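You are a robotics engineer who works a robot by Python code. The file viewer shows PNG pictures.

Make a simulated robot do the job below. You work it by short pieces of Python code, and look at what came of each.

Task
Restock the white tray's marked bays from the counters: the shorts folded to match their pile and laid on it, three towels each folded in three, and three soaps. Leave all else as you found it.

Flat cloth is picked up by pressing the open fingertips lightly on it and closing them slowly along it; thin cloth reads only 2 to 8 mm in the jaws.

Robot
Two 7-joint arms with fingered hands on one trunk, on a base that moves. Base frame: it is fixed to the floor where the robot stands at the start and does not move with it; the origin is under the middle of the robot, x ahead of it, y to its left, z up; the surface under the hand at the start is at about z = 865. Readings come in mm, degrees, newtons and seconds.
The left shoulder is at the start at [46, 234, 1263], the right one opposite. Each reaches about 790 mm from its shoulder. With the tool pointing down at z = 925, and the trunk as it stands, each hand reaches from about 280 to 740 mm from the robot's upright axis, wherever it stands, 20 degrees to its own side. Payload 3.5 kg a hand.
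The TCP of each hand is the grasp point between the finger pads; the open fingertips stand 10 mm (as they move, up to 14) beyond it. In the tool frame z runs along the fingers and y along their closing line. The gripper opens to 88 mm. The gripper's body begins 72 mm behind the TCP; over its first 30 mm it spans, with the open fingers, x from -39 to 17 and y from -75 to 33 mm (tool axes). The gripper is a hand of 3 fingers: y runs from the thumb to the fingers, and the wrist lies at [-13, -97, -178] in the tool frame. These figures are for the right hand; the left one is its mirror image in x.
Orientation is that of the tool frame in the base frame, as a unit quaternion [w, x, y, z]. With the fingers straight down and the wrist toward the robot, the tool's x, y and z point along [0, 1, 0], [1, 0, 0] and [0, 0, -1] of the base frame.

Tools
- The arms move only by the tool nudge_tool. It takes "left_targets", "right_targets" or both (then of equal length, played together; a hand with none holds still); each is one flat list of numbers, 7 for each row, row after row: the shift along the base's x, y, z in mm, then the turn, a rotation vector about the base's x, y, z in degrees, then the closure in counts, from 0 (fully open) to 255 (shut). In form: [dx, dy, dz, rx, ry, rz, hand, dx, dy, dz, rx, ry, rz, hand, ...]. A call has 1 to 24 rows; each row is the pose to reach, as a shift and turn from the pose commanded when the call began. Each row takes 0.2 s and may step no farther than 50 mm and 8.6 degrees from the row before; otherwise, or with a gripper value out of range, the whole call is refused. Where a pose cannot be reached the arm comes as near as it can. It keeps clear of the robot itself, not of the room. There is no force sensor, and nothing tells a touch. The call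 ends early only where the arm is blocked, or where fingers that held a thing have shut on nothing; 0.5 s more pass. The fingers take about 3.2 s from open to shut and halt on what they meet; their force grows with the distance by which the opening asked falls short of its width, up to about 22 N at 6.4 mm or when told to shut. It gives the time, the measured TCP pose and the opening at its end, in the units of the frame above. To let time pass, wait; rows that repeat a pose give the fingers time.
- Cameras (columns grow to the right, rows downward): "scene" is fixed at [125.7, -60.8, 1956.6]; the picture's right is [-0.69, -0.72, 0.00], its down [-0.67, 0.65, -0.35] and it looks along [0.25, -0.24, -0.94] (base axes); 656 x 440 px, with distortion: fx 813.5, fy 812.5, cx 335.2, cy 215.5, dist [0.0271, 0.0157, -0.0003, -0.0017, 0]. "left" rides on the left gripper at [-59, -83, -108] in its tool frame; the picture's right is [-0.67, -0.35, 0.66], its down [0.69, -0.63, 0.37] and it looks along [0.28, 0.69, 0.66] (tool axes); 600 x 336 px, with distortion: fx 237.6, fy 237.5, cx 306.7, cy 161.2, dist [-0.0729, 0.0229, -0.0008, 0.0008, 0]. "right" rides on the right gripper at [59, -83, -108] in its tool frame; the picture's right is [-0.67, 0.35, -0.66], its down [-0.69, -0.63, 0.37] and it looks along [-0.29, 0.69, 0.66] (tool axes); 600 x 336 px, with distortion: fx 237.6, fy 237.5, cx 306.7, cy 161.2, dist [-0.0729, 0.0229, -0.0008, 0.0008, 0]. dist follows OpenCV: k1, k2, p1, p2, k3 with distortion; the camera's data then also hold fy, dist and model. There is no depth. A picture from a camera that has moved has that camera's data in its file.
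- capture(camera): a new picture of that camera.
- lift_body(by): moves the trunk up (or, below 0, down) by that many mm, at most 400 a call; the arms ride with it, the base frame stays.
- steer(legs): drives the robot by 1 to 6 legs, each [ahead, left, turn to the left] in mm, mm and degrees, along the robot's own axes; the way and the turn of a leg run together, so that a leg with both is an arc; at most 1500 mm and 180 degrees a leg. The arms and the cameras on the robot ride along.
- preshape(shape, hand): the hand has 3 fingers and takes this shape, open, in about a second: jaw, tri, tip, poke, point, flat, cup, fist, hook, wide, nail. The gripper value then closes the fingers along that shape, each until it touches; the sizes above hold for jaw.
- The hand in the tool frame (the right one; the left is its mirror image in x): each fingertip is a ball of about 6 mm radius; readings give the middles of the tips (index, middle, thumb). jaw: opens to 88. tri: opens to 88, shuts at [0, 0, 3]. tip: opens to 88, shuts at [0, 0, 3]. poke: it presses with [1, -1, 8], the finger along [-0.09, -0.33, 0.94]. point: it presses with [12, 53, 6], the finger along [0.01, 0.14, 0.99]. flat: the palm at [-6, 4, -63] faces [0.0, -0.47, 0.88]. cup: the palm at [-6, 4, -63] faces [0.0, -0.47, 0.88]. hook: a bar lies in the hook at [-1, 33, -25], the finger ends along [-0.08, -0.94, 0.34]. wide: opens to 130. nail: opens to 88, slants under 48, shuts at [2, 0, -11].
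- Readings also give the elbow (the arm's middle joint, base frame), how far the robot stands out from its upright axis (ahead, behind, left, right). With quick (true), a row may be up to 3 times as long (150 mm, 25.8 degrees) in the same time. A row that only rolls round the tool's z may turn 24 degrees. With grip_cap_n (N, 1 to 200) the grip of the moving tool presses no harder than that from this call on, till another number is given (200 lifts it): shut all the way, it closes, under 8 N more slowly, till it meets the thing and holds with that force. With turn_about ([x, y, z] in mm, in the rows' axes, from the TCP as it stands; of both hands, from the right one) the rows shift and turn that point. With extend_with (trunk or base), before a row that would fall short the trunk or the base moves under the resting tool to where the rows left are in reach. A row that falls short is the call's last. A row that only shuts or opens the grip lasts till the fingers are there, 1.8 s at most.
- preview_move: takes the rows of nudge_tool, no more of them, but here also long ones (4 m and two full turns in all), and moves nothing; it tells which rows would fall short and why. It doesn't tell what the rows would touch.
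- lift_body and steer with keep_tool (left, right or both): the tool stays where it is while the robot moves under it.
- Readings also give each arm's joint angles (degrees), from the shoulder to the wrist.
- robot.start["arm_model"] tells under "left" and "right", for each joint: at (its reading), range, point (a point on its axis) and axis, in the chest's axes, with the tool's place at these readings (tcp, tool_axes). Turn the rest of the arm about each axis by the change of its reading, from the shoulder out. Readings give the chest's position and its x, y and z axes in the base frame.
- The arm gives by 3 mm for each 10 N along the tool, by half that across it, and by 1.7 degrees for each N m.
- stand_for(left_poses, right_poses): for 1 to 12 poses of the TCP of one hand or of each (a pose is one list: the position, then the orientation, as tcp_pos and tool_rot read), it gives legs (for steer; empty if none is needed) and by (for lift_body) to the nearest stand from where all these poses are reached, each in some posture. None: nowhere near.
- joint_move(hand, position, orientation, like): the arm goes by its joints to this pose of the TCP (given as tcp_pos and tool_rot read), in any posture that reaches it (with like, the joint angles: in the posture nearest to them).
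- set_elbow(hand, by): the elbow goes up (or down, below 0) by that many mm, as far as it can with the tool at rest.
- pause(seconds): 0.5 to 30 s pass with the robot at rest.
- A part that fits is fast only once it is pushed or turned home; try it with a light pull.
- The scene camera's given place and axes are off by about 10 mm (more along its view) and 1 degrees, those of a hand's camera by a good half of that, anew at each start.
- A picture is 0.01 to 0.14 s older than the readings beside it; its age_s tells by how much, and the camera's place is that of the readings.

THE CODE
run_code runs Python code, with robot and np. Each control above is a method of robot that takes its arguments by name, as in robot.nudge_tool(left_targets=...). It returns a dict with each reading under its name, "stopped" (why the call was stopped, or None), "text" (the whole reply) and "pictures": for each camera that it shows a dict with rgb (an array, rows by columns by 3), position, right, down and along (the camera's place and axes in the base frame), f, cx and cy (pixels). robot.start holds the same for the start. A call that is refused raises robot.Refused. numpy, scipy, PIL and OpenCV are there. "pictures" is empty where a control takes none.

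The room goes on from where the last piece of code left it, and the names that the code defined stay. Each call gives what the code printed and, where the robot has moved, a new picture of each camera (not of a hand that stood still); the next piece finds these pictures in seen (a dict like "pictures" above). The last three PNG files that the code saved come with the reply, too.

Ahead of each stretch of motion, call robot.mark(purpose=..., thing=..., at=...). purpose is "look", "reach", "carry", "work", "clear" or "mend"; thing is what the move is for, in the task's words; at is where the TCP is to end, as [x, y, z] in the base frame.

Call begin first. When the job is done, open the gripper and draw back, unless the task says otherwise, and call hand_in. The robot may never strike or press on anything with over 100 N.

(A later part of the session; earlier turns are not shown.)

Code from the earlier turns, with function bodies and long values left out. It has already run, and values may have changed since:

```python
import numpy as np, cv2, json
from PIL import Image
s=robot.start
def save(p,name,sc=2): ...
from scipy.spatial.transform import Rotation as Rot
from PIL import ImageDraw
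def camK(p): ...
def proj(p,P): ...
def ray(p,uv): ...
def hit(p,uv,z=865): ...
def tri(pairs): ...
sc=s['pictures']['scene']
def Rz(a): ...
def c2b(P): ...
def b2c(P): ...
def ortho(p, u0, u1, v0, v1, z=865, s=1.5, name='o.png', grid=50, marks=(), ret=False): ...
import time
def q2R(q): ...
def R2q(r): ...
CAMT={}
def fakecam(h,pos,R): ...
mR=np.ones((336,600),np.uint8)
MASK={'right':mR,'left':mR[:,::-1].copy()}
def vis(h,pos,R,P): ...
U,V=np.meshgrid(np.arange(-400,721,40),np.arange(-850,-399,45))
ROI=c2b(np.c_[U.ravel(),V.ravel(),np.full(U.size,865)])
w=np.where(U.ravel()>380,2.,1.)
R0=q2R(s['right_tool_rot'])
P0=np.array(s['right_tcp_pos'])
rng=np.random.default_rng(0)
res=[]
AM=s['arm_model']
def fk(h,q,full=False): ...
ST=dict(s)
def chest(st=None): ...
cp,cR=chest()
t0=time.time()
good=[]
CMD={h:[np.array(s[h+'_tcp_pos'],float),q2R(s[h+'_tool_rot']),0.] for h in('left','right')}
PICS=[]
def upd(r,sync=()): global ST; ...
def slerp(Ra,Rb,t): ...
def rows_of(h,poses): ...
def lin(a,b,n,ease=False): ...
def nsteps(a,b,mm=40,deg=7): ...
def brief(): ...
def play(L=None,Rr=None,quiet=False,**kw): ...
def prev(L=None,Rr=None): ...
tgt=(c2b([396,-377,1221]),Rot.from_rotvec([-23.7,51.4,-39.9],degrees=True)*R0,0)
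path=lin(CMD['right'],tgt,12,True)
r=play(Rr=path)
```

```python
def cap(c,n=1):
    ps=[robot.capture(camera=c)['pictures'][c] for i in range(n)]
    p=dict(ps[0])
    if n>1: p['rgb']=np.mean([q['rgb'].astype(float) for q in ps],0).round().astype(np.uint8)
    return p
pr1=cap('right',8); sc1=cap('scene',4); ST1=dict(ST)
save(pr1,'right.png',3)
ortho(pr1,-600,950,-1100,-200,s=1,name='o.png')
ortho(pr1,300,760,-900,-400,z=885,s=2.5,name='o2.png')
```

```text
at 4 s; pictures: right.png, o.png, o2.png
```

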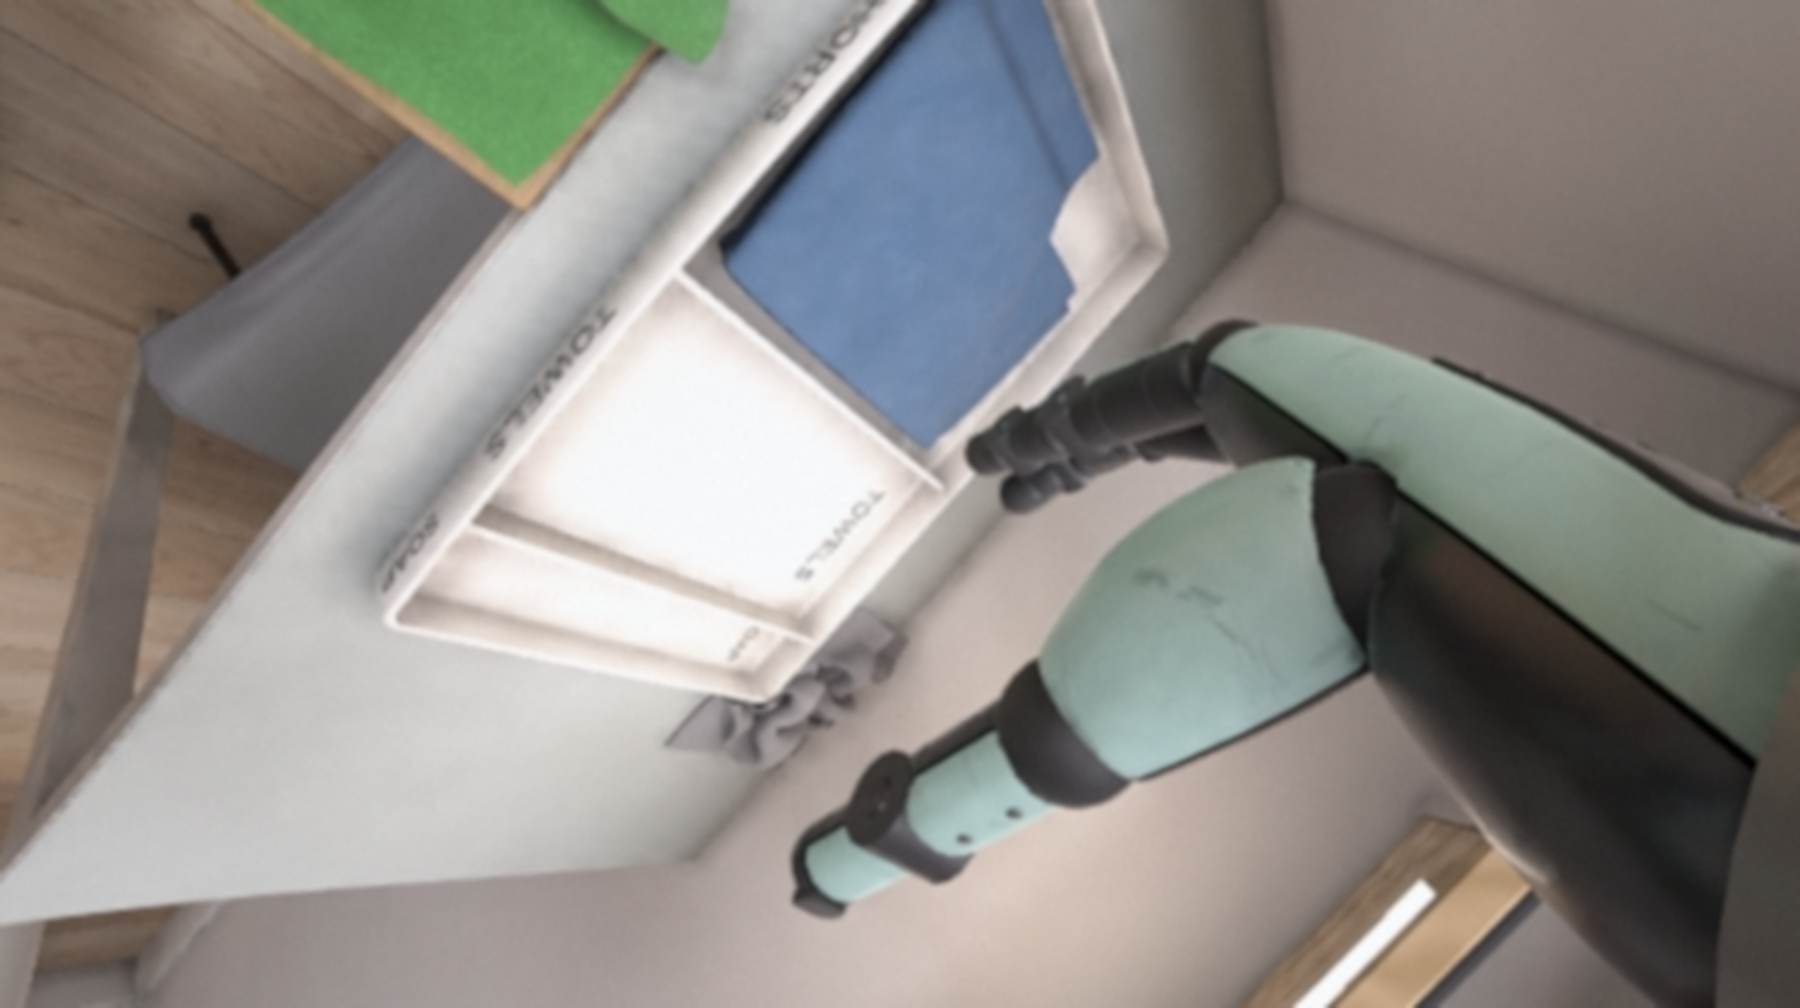

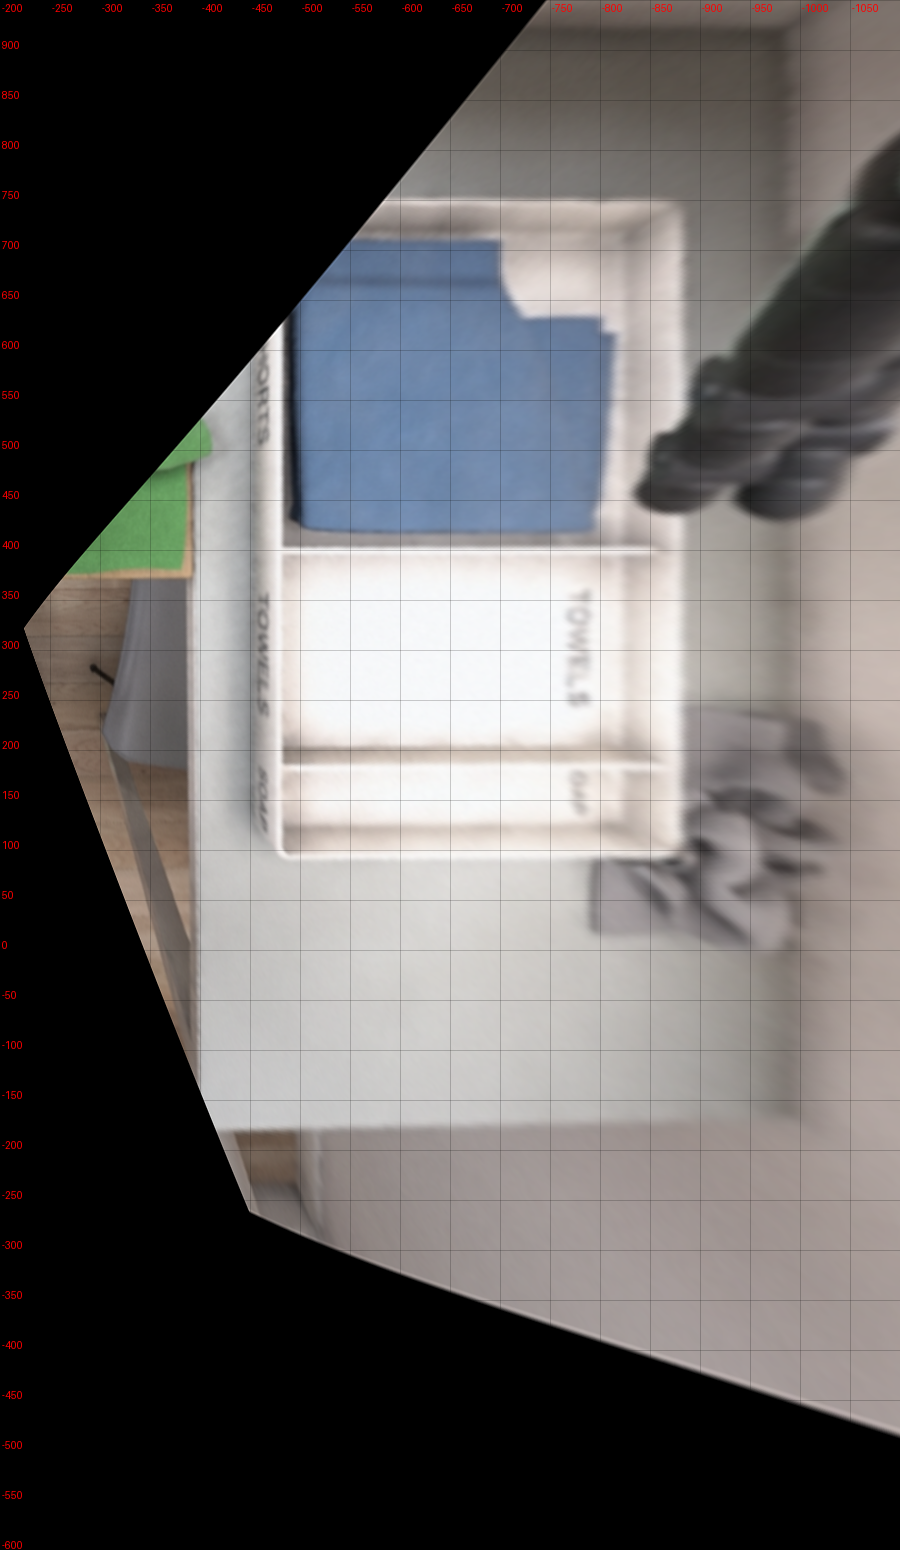

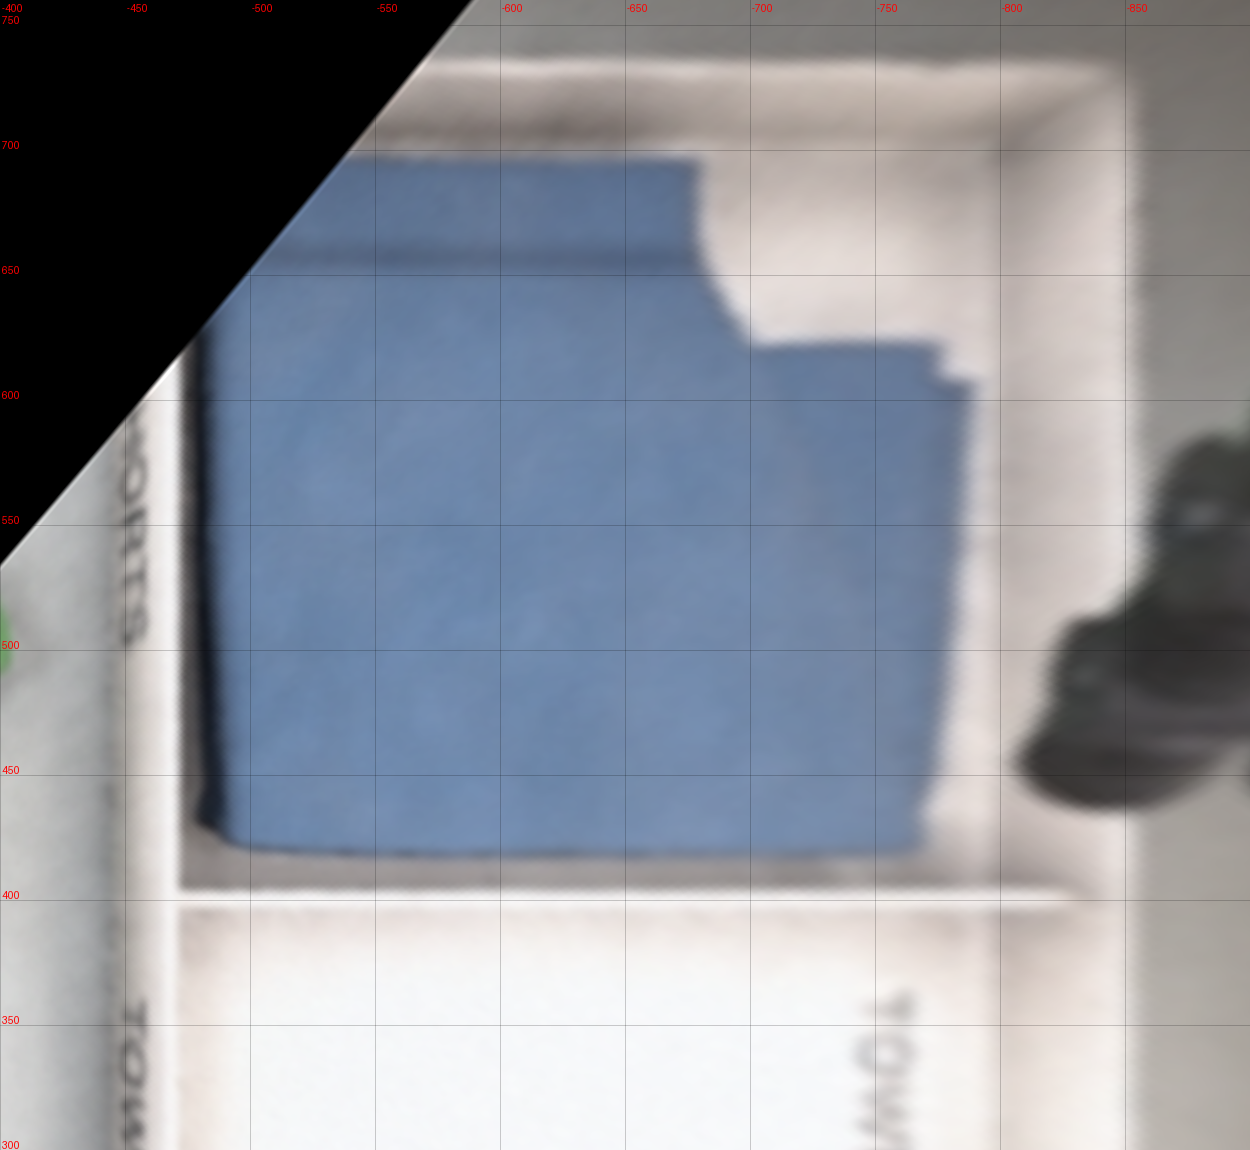

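```python
def crop(p,x0,y0,x1,y1,name,k=6,grid=10,gain=None,marks=()):
    a=p['rgb'][y0:y1,x0:x1].astype(float)
    if gain:
        m=np.median(a.reshape(-1,3),0); a=(a-m)*gain+128
    im=Image.fromarray(np.clip(a,0,255).astype(np.uint8)).resize(((x1-x0)*k,(y1-y0)*k),Image.BICUBIC)
    d=ImageDraw.Draw(im,'RGBA')
    if grid:
        for x in range(-(-x0//grid)*grid,x1,grid):
            X=(x-x0+.5)*k; d.line([(X,0),(X,8)],fill=(255,0,0,255)); d.text((X+2,8),str(x),fill=(255,0,0,255))
        for y in range(-(-y0//grid)*grid,y1,grid):
            Y=(y-y0+.5)*k; d.line([(0,Y),(8,Y)],fill=(255,0,0,255)); d.text((10,Y-5),str(y),fill=(255,0,0,255))
    for m in marks:
        X=(m[0]-x0+.5)*k;Y=(m[1]-y0+.5)*k; d.ellipse([X-4,Y-4,X+4,Y+4],outline=(255,0,0,255),width=1)
    im.save(name)
crop(sc,470,0,656,130,'a.png',k=7,gain=2.5)
pl0=cap('left',8)
crop(pl0,240,100,420,310,'b.png',k=6)
im=ortho(pr1,380,740,-830,-440,z=885,s=3,ret=True).astype(float)
g=im.sum(2);m=np.median(g);Image.fromarray(np.clip((g-m)*3+128,0,255).astype(np.uint8)).save('c.png')
```

```text
at 4 s; pictures: a.png, b.png, c.png
```

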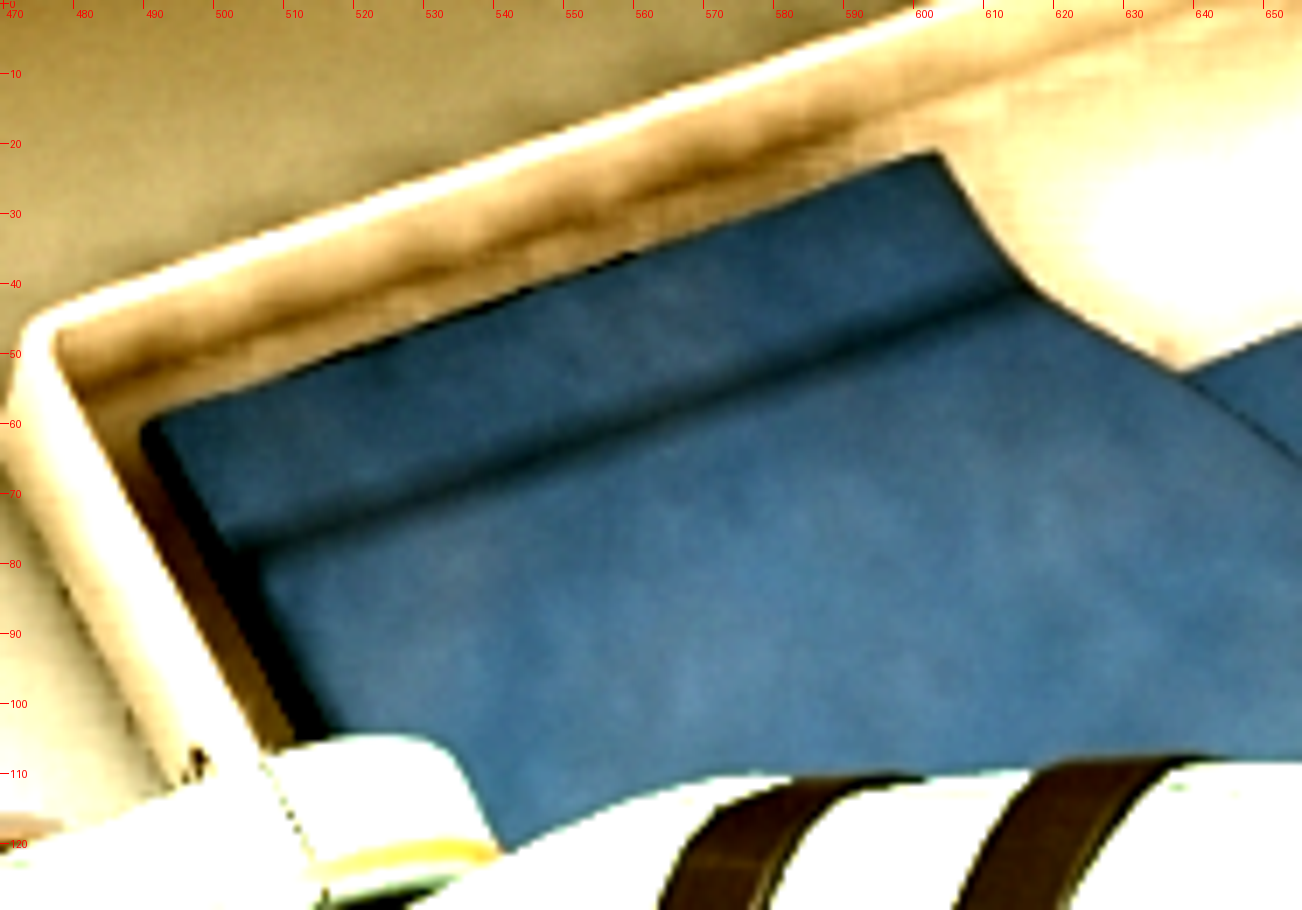

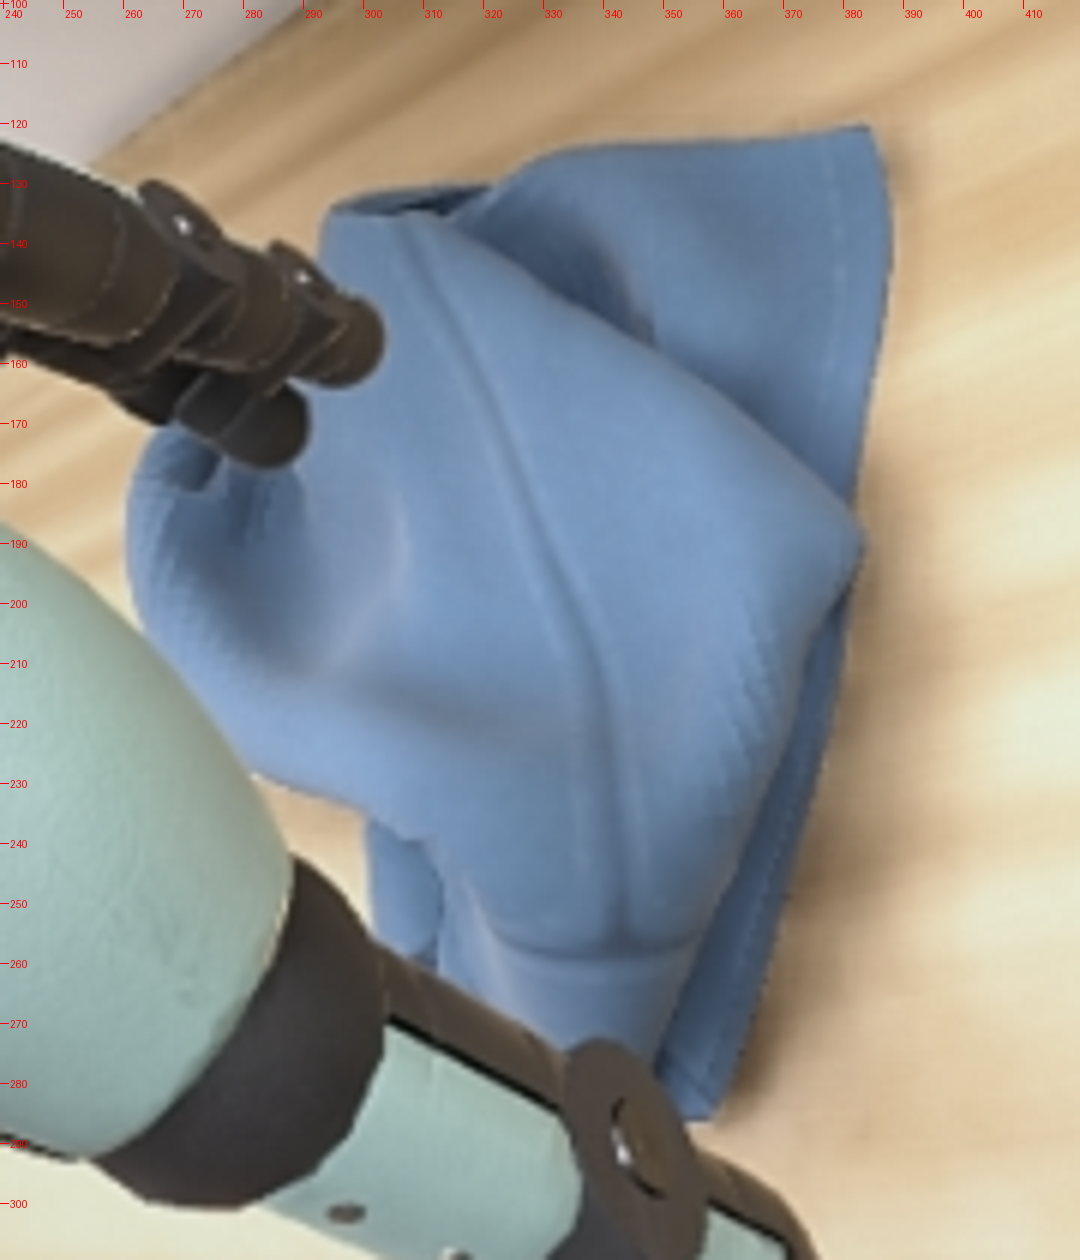

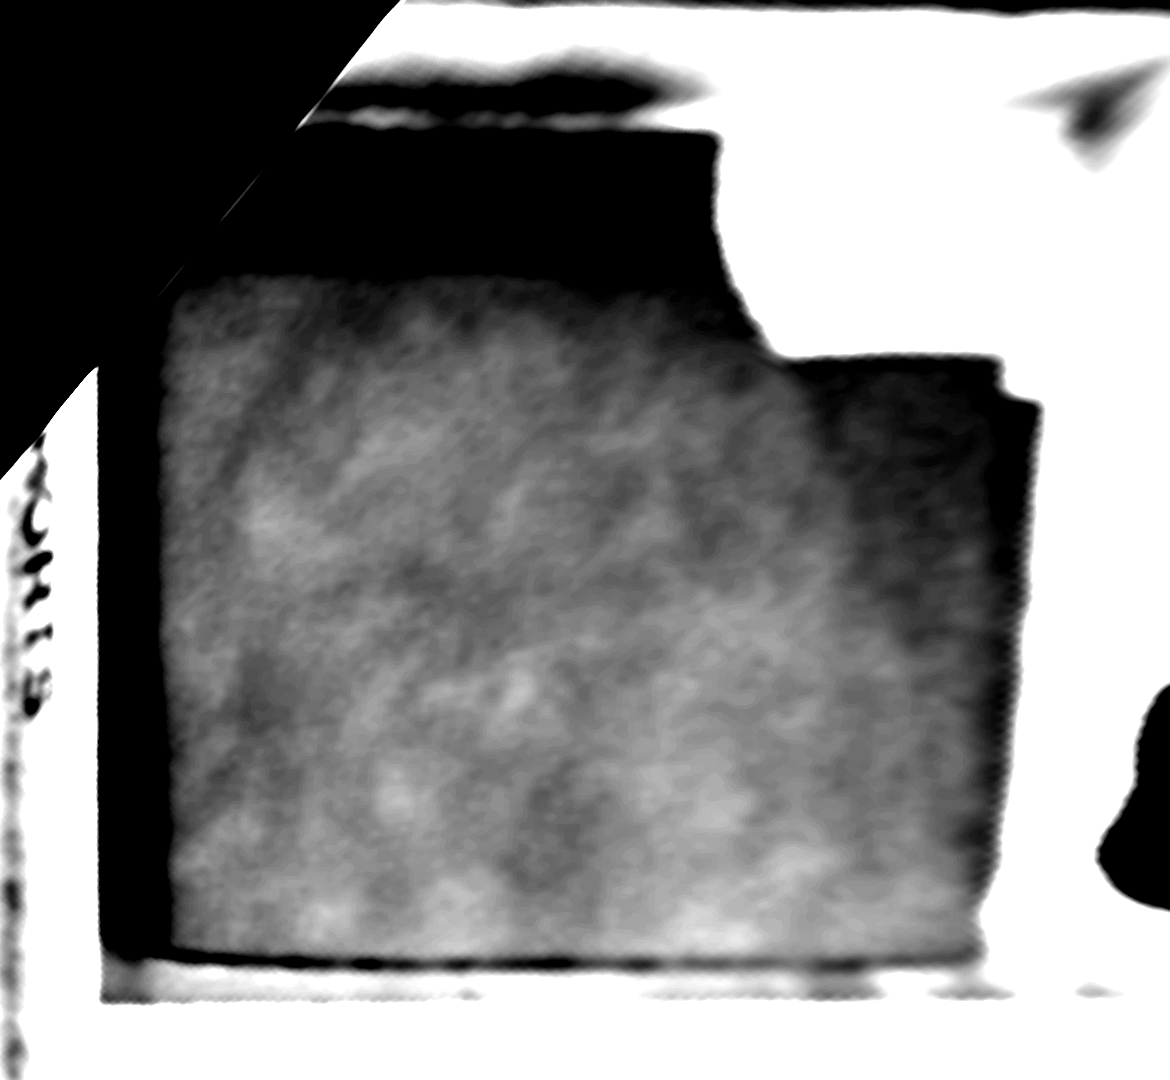

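```python
pr0=s['pictures']['right']
crop(sc1,230,140,400,330,'a.png',k=7)
crop(pr0,50,85,290,290,'b.png',k=6)
crop(sc1,400,90,656,300,'c.png',k=6)
```

```text
at 4 s; pictures: a.png, b.png, c.png
```

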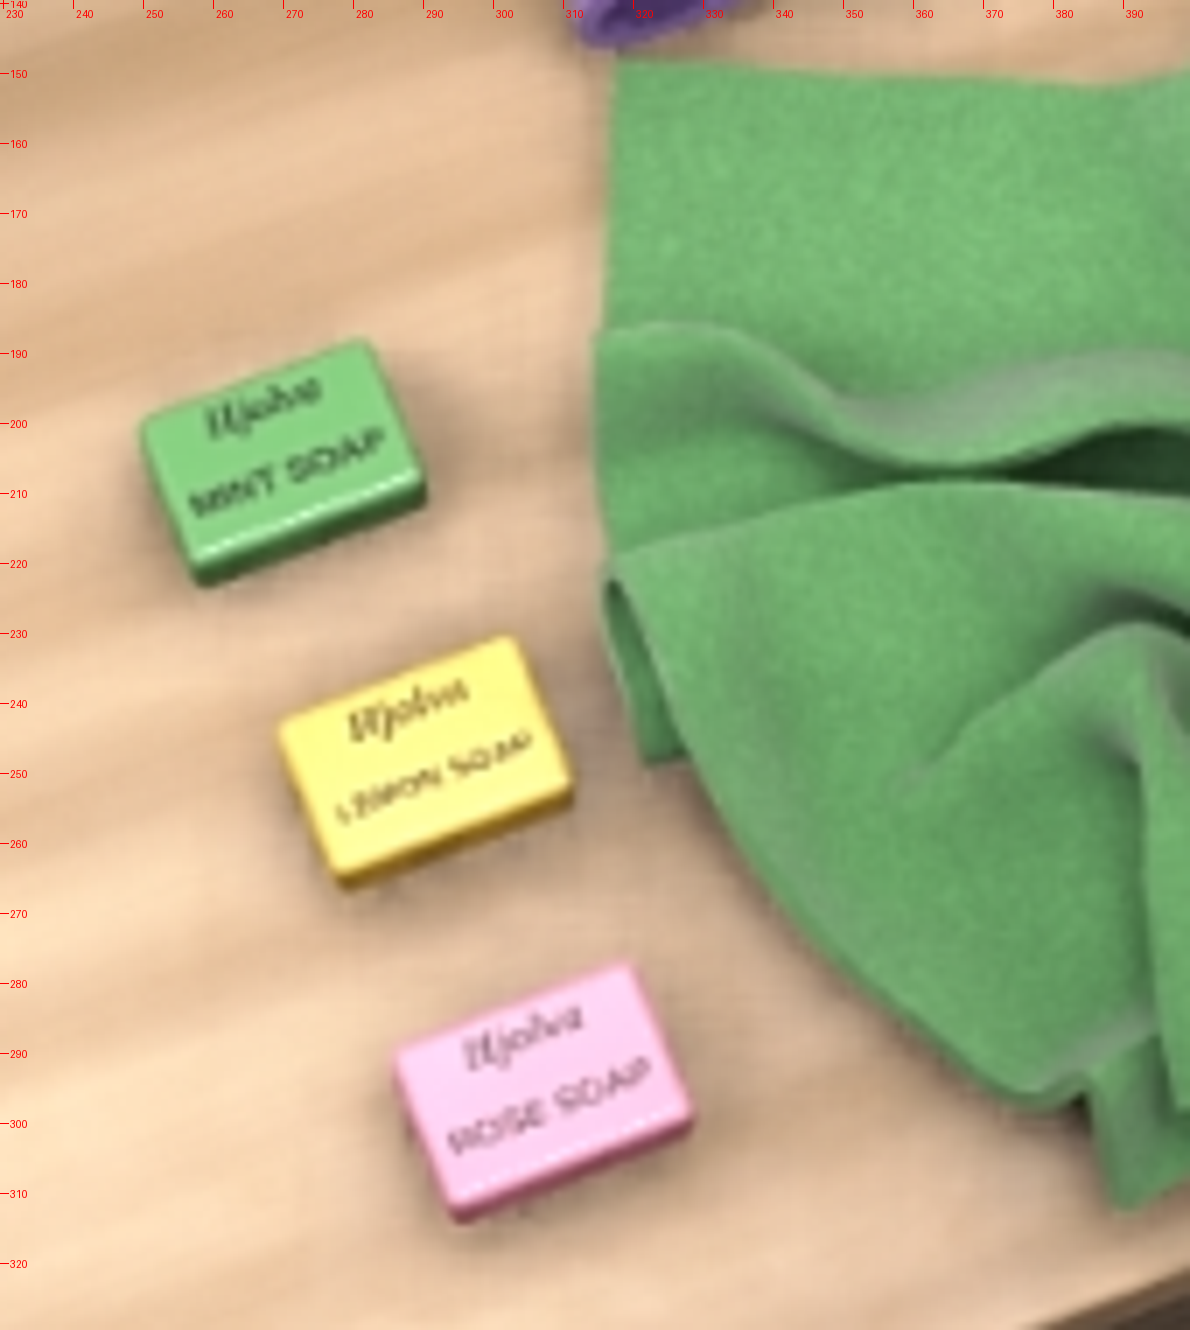

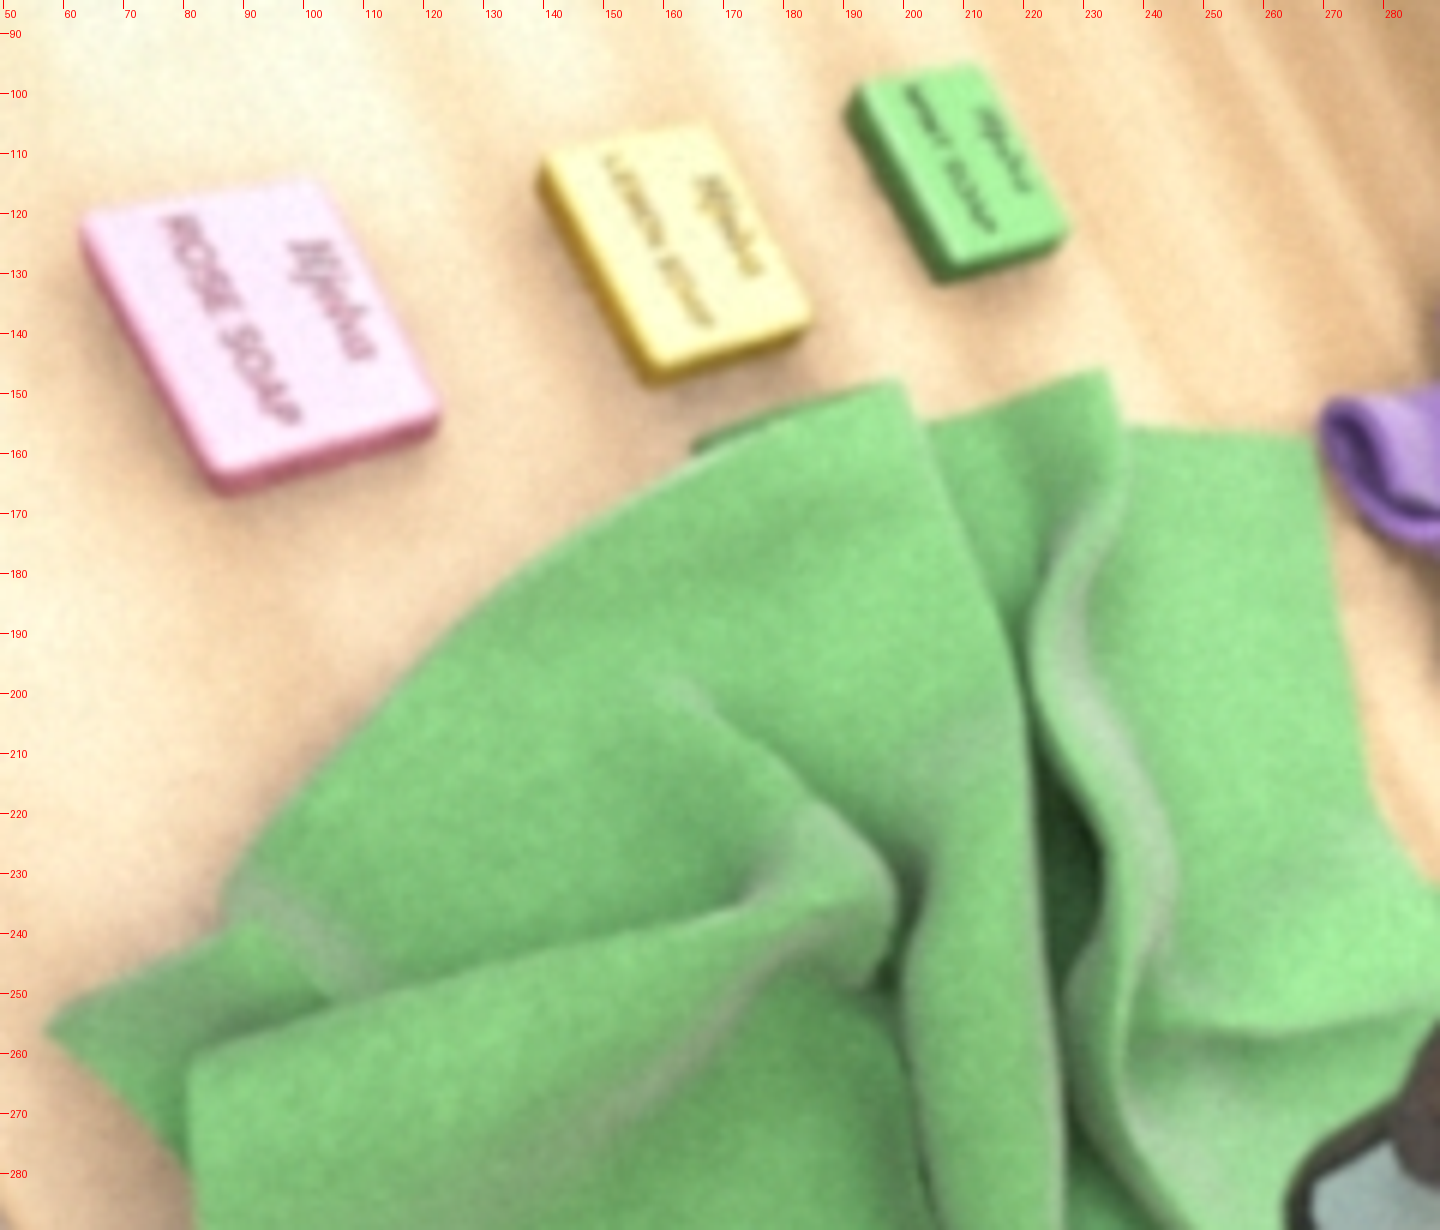

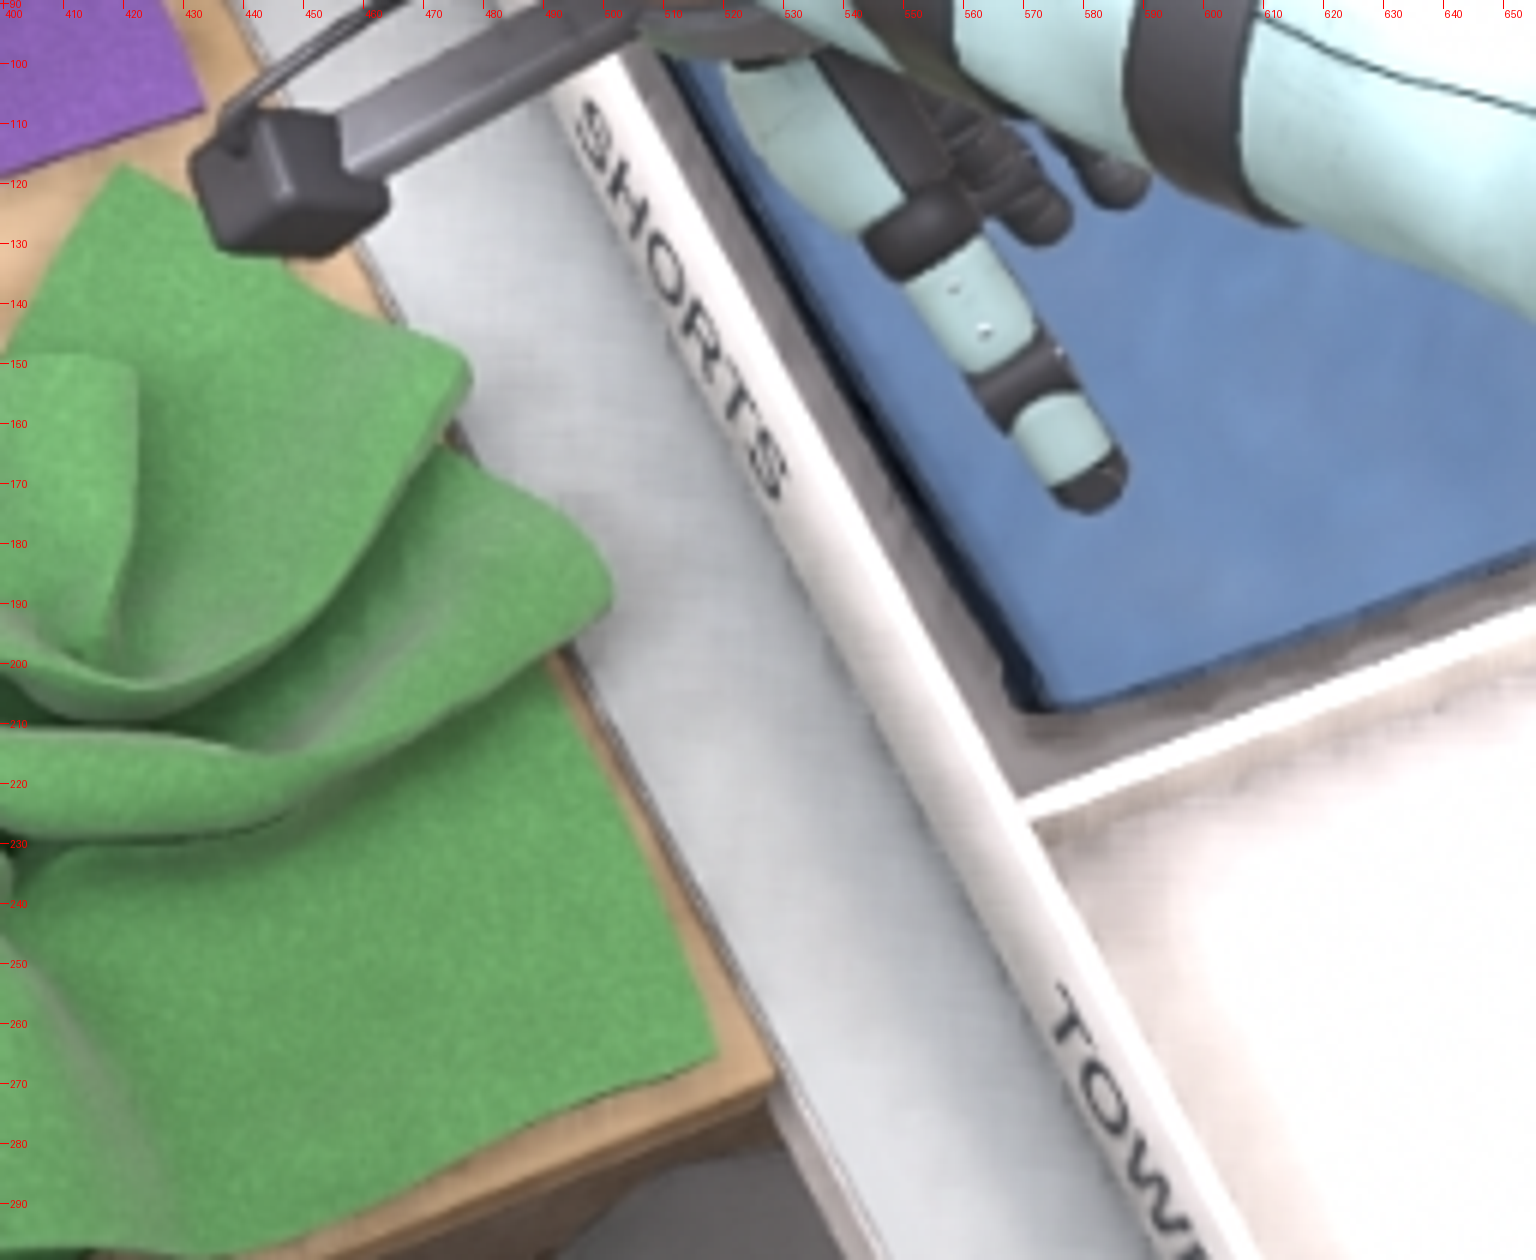

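```python
def tipsb(st,h):
    R=q2R(st[h+'_tool_rot']).as_matrix(); return np.array(st[h+'_fingertips'])@R.T+np.array(st[h+'_tcp_pos'])
crop(pr1,250,120,380,320,'a.png',k=6,marks=proj(pr1,tipsb(ST1,'right')))
crop(pl0,260,130,400,336,'b.png',k=6,marks=proj(pl0,tipsb(s,'left')))
crop(sc,360,100,480,240,'c.png',k=7,marks=proj(sc,tipsb(s,'right')))
print(proj(pr1,tipsb(ST1,'right')),proj(pl0,tipsb(s,'left')),proj(sc,tipsb(s,'right')),proj(sc1,tipsb(ST1,'right')))
```

```text
[[320.4 154.3]
 [332.3 165.7]
 [265.6 285.1]] [[293.6 152.7]
 [283.  165.3]
 [349.6 284.6]] [[380.9 131.2]
 [387.9 122.9]
 [443.4 182.5]] [[576.4 109.5]
 [589.4 102.6]
 [584.  152. ]]
at 4 s; pictures: a.png, b.png, c.png
```

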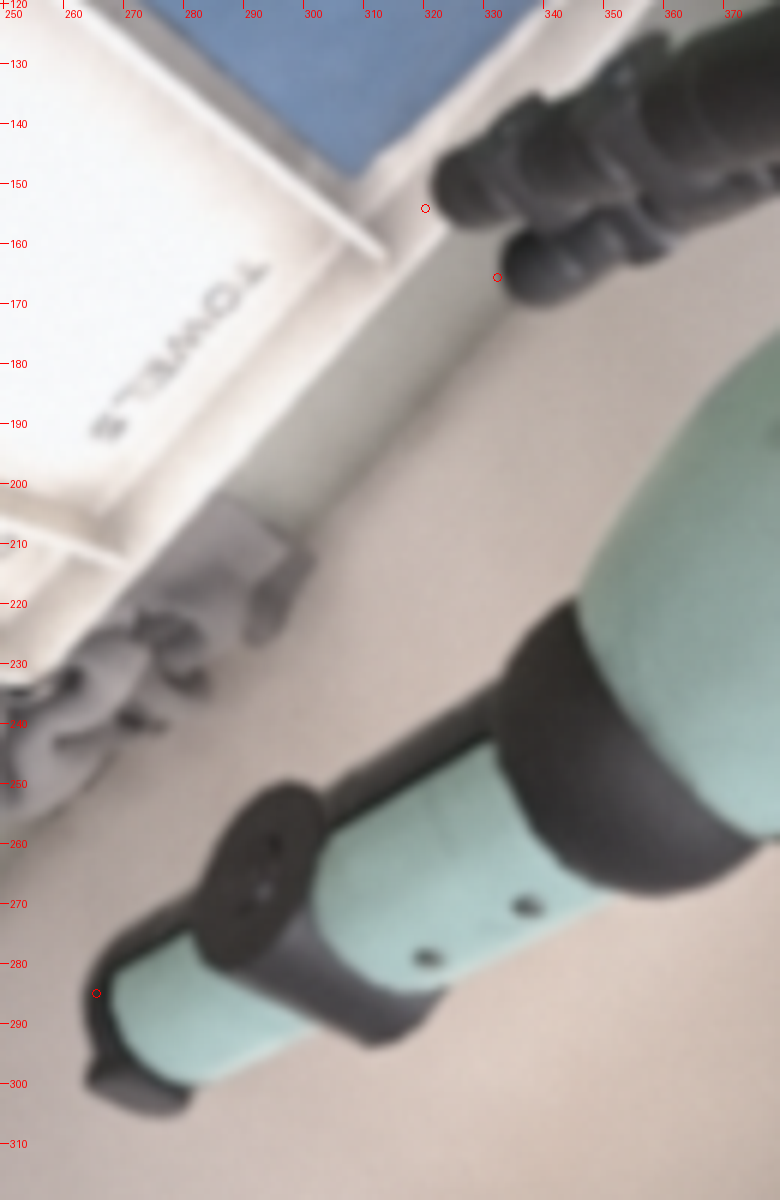

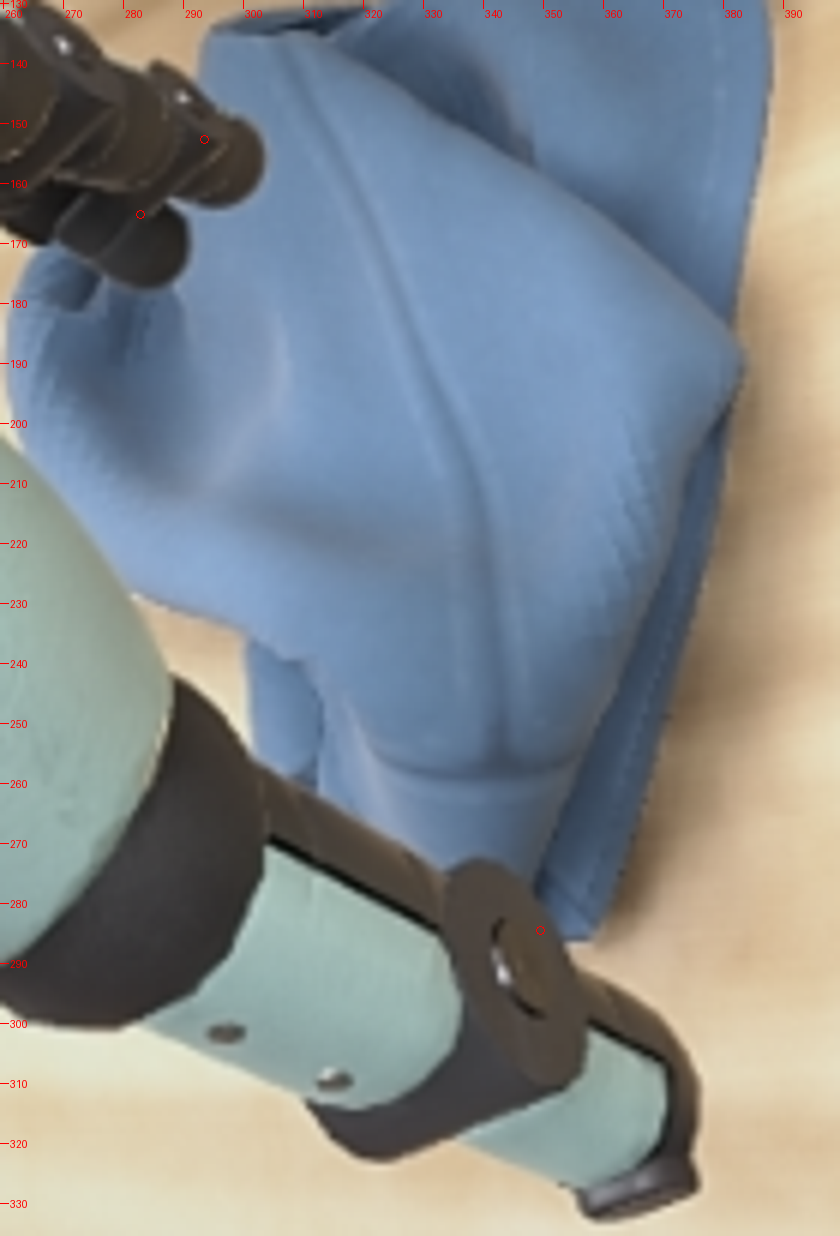

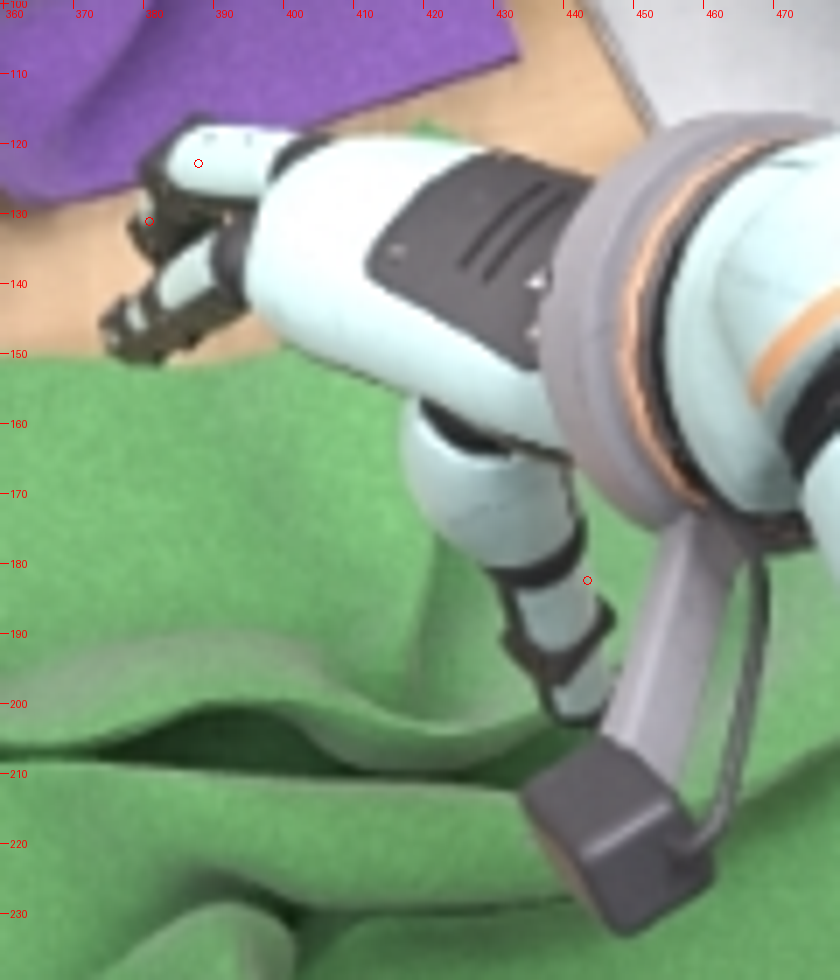

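```python
from scipy.optimize import least_squares
def cp_(x0,y0,k): return lambda X,Y:(x0+X/k-.5,y0+Y/k-.5)
A=cp_(230,140,7);B=cp_(50,85,6);C=cp_(400,90,6);D=cp_(0,0,3);E=cp_(470,0,7);F=cp_(240,100,6);S25=cp_(0,0,2.5);S2=cp_(0,0,2)
VIEW={'s':('scene',sc1),'r0':('right',pr0),'r1':('right',pr1),'l0':('left',pl0)}
# points: (obs dict, height over the counter or None)
PT=[({'s':A(264,405),'r0':B(1004,151)},None),({'s':A(287,473),'r0':B(951,160)},None),
({'s':A(408,708),'r0':B(730,225)},None),({'s':A(434,778),'r0':B(658,242)},None),
({'s':A(523,1036),'r0':B(333,300)},None),({'s':A(549,1107),'r0':B(232,322)},None),
({'s':A(615,58),'r0':B(1315,435)},2),({'s':A(645,768),'r0':B(692,447)},3),({'s':A(1128,1212),'r0':B(45,1030)},None),
({'s':C(720,1056),'r1':D(516,188)},2),({'s':C(775,1076),'r1':D(522,208)},0),({'s':C(1020,812),'r1':D(683,274)},None),
({'s':C(1060,705),'r1':D(724,256)},None),({'s':C(768,470),'r1':D(780,112)},None),({'s':C(1072,1015),'r1':D(600,318)},None),
({'s':E(935,150),'r1':D(1098,157)},None),({'s':E(1183,373),'r1':D(1052,238)},None),
({'s':S25(205,513),'l0':F(866,126)},None),({'s':S25(596,102),'r0':S2(645,222)},2),({'s':S25(1186,115),'r0':S2(752,548)},None)]
KN=[('r1',tipsb(ST1,'right')[0],(328.5,150.3),1.5),('r1',tipsb(ST1,'right')[1],(339.6,164.),1.5),('r1',tipsb(ST1,'right')[2],(273.5,293),3),
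('l0',tipsb(s,'left')[0],(295.8,156.5),1.5),('l0',tipsb(s,'left')[1],(283.5,170.3),1.5),('l0',tipsb(s,'left')[2],(365,320),3),
('s',tipsb(ST1,'right')[2],(581.2,169.2),1.5),('s',tipsb(ST1,'right')[0],(573.2,124.8),1.5),('s',tipsb(ST1,'right')[1],(585.8,119.2),1.5),
('s',tipsb(s,'right')[0],(378.5,146.5),2),('s',tipsb(s,'right')[2],(441.5,199),2)]
# lines on the counter top: (view, pixel, line id) ; id 0 back edge(u), 1 front edge(u), 2 seam between the counters (v)
LN=[('s',S25(0,256),0),('s',S25(400,136),0),('s',S25(800,15),0),('l0',S2(864,0),0),('l0',S2(515,250),0),('r0',S2(532,0),0),('r0',S2(650,222),0),('r1',D(1283,200),0),('r1',D(1264,0),0),
('s',S25(262,1100),1),('s',S25(1320,682),1),('r0',S2(0,408),1),('r0',S2(155,670),1),('r1',D(225,0),1),('r1',D(522,208),1)]
def corr(p,x):
    K,d,Rm,c=camK(p);q=dict(p);q['position']=c+x[:3]@Rm
    R2=Rot.from_rotvec(x[3:6],degrees=True).as_matrix()@Rm
    q.update(right=R2[0],down=R2[1],along=R2[2]);q['cal']=True;return q
IX={'scene':0,'right':6,'left':12}
def BA(verbose=True):
    X0=[tri([(VIEW[v][1],uv) for v,uv in o.items()])[0] for o,hh in PT]
    def res(x):
        cams={v:corr(p,x[IX[c]:IX[c]+6]) for v,(c,p) in VIEW.items()}
        h,th=x[18],np.radians(x[19]);r=[]
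        r+=list(x[0:3]/[10,10,15])+list(x[3:6]/1.)+list(x[6:9]/6)+list(x[9:12]/.6)+list(x[12:15]/6)+list(x[15:18]/.6)+[(h-865)/4]
        for i,(o,hh) in enumerate(PT):
            X=x[23+3*i:26+3*i]
            for v,uv in o.items(): r+=list((proj(cams[v],X)-uv)/.7)
            if hh is not None: r.append((X[2]-h-hh)/1.5)
        for v,X,uv,sg in KN: r+=list((proj(cams[v],X)-uv)/sg)
        for v,uv,k in LN:
            X=hit(cams[v],uv,h);dd=np.linalg.norm(X-cams[v]['position'])
            r.append(((X@Rz(th))[0 if k<2 else 1]-x[20+k])/(dd/cams[v]['f']*1.5*dd/(cams[v]['position'][2]-h)))
        r.append((x[22]+385)/100)
        return np.array(r)
    x0=np.r_[np.zeros(18),865,-22.3,910,370,-385,np.ravel(X0)]
    o=least_squares(res,x0,loss='soft_l1',f_scale=1.5)
    sd=np.sqrt(np.diag(np.linalg.inv(o.jac.T@o.jac)))
    if verbose:
        print('rms',np.sqrt(np.mean(o.fun**2)),'max',np.abs(o.fun).max(),np.argmax(np.abs(o.fun)))
        for c in IX: print(c,np.round(o.x[IX[c]:IX[c]+6],2).tolist(),np.round(sd[IX[c]:IX[c]+6],2).tolist())
        print('h,th,back,front',np.round(o.x[18:22],2).tolist(),sd[18:22])
    return o
o=BA()
CAL={c:o.x[IX[c]:IX[c]+6] for c in IX}
for i in range(len(PT)): print(i,b2c(o.x[23+3*i:26+3*i]))
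print(o.fun[-38:])
```

```text
rms 0.6841283103692308 max 3.393638801448374 14
scene [0.85, -1.52, -6.48, -1.07, 0.03, -0.25] [6.37, 5.19, 5.12, 0.3, 0.34, 0.14]
right [-5.74, -0.65, 3.95, 0.72, -0.18, 0.05] [1.16, 1.55, 1.27, 0.37, 0.28, 0.23]
left [-2.97, -3.92, 20.36, 0.22, -0.21, -0.04] [1.31, 1.49, 1.98, 0.43, 0.43, 0.43]
h,th,back,front [867.7, -22.51, 901.47, 366.51] [2.8 0.3 4.7 1.9]
0 [601.8 -86.9 881.5]
1 [586.2 -86.3 881.4]
2 [528.3 -91.  882.4]
3 [513.  -90.7 881.1]
4 [455.5 -88.  881. ]
5 [440.5 -87.6 879.9]
6 [ 655.2 -185.   870.2]
7 [ 503.  -132.1  870.7]
8 [ 379.9 -186.1  873.2]
9 [ 375.4 -382.6  870.1]
10 [ 367.4 -392.5  867.5]
11 [ 395.5 -461.1  908.9]
12 [ 420.6 -490.4  886.5]
13 [ 501.5 -453.8  890. ]
14 [ 348.1 -450.3  898.9]
15 [ 683.6 -677.8  888.6]
16 [ 611.5 -697.6  892. ]
17 [694.  164.9 874.4]
18 [ 877.4 -137.2  869.8]
19 [ 709.8 -463.8  906.7]
[-0.5  1.2 -0.  -0.2  0.8 -1.9 -0.2  0.  -0.   0.2  0.  -0.5 -0.2 -0.7
 -0.   0.8  0.1  0.   0.7  0.8  0.3 -0.2  2.  -0.2 -2.6  0.3  0.5  0.4
 -1.6  0.6  0.8 -1.2 -0.8  0.5  0.9 -0.4  0.9  0. ]
at 4 s; pictures: none, as the robot has not moved
```

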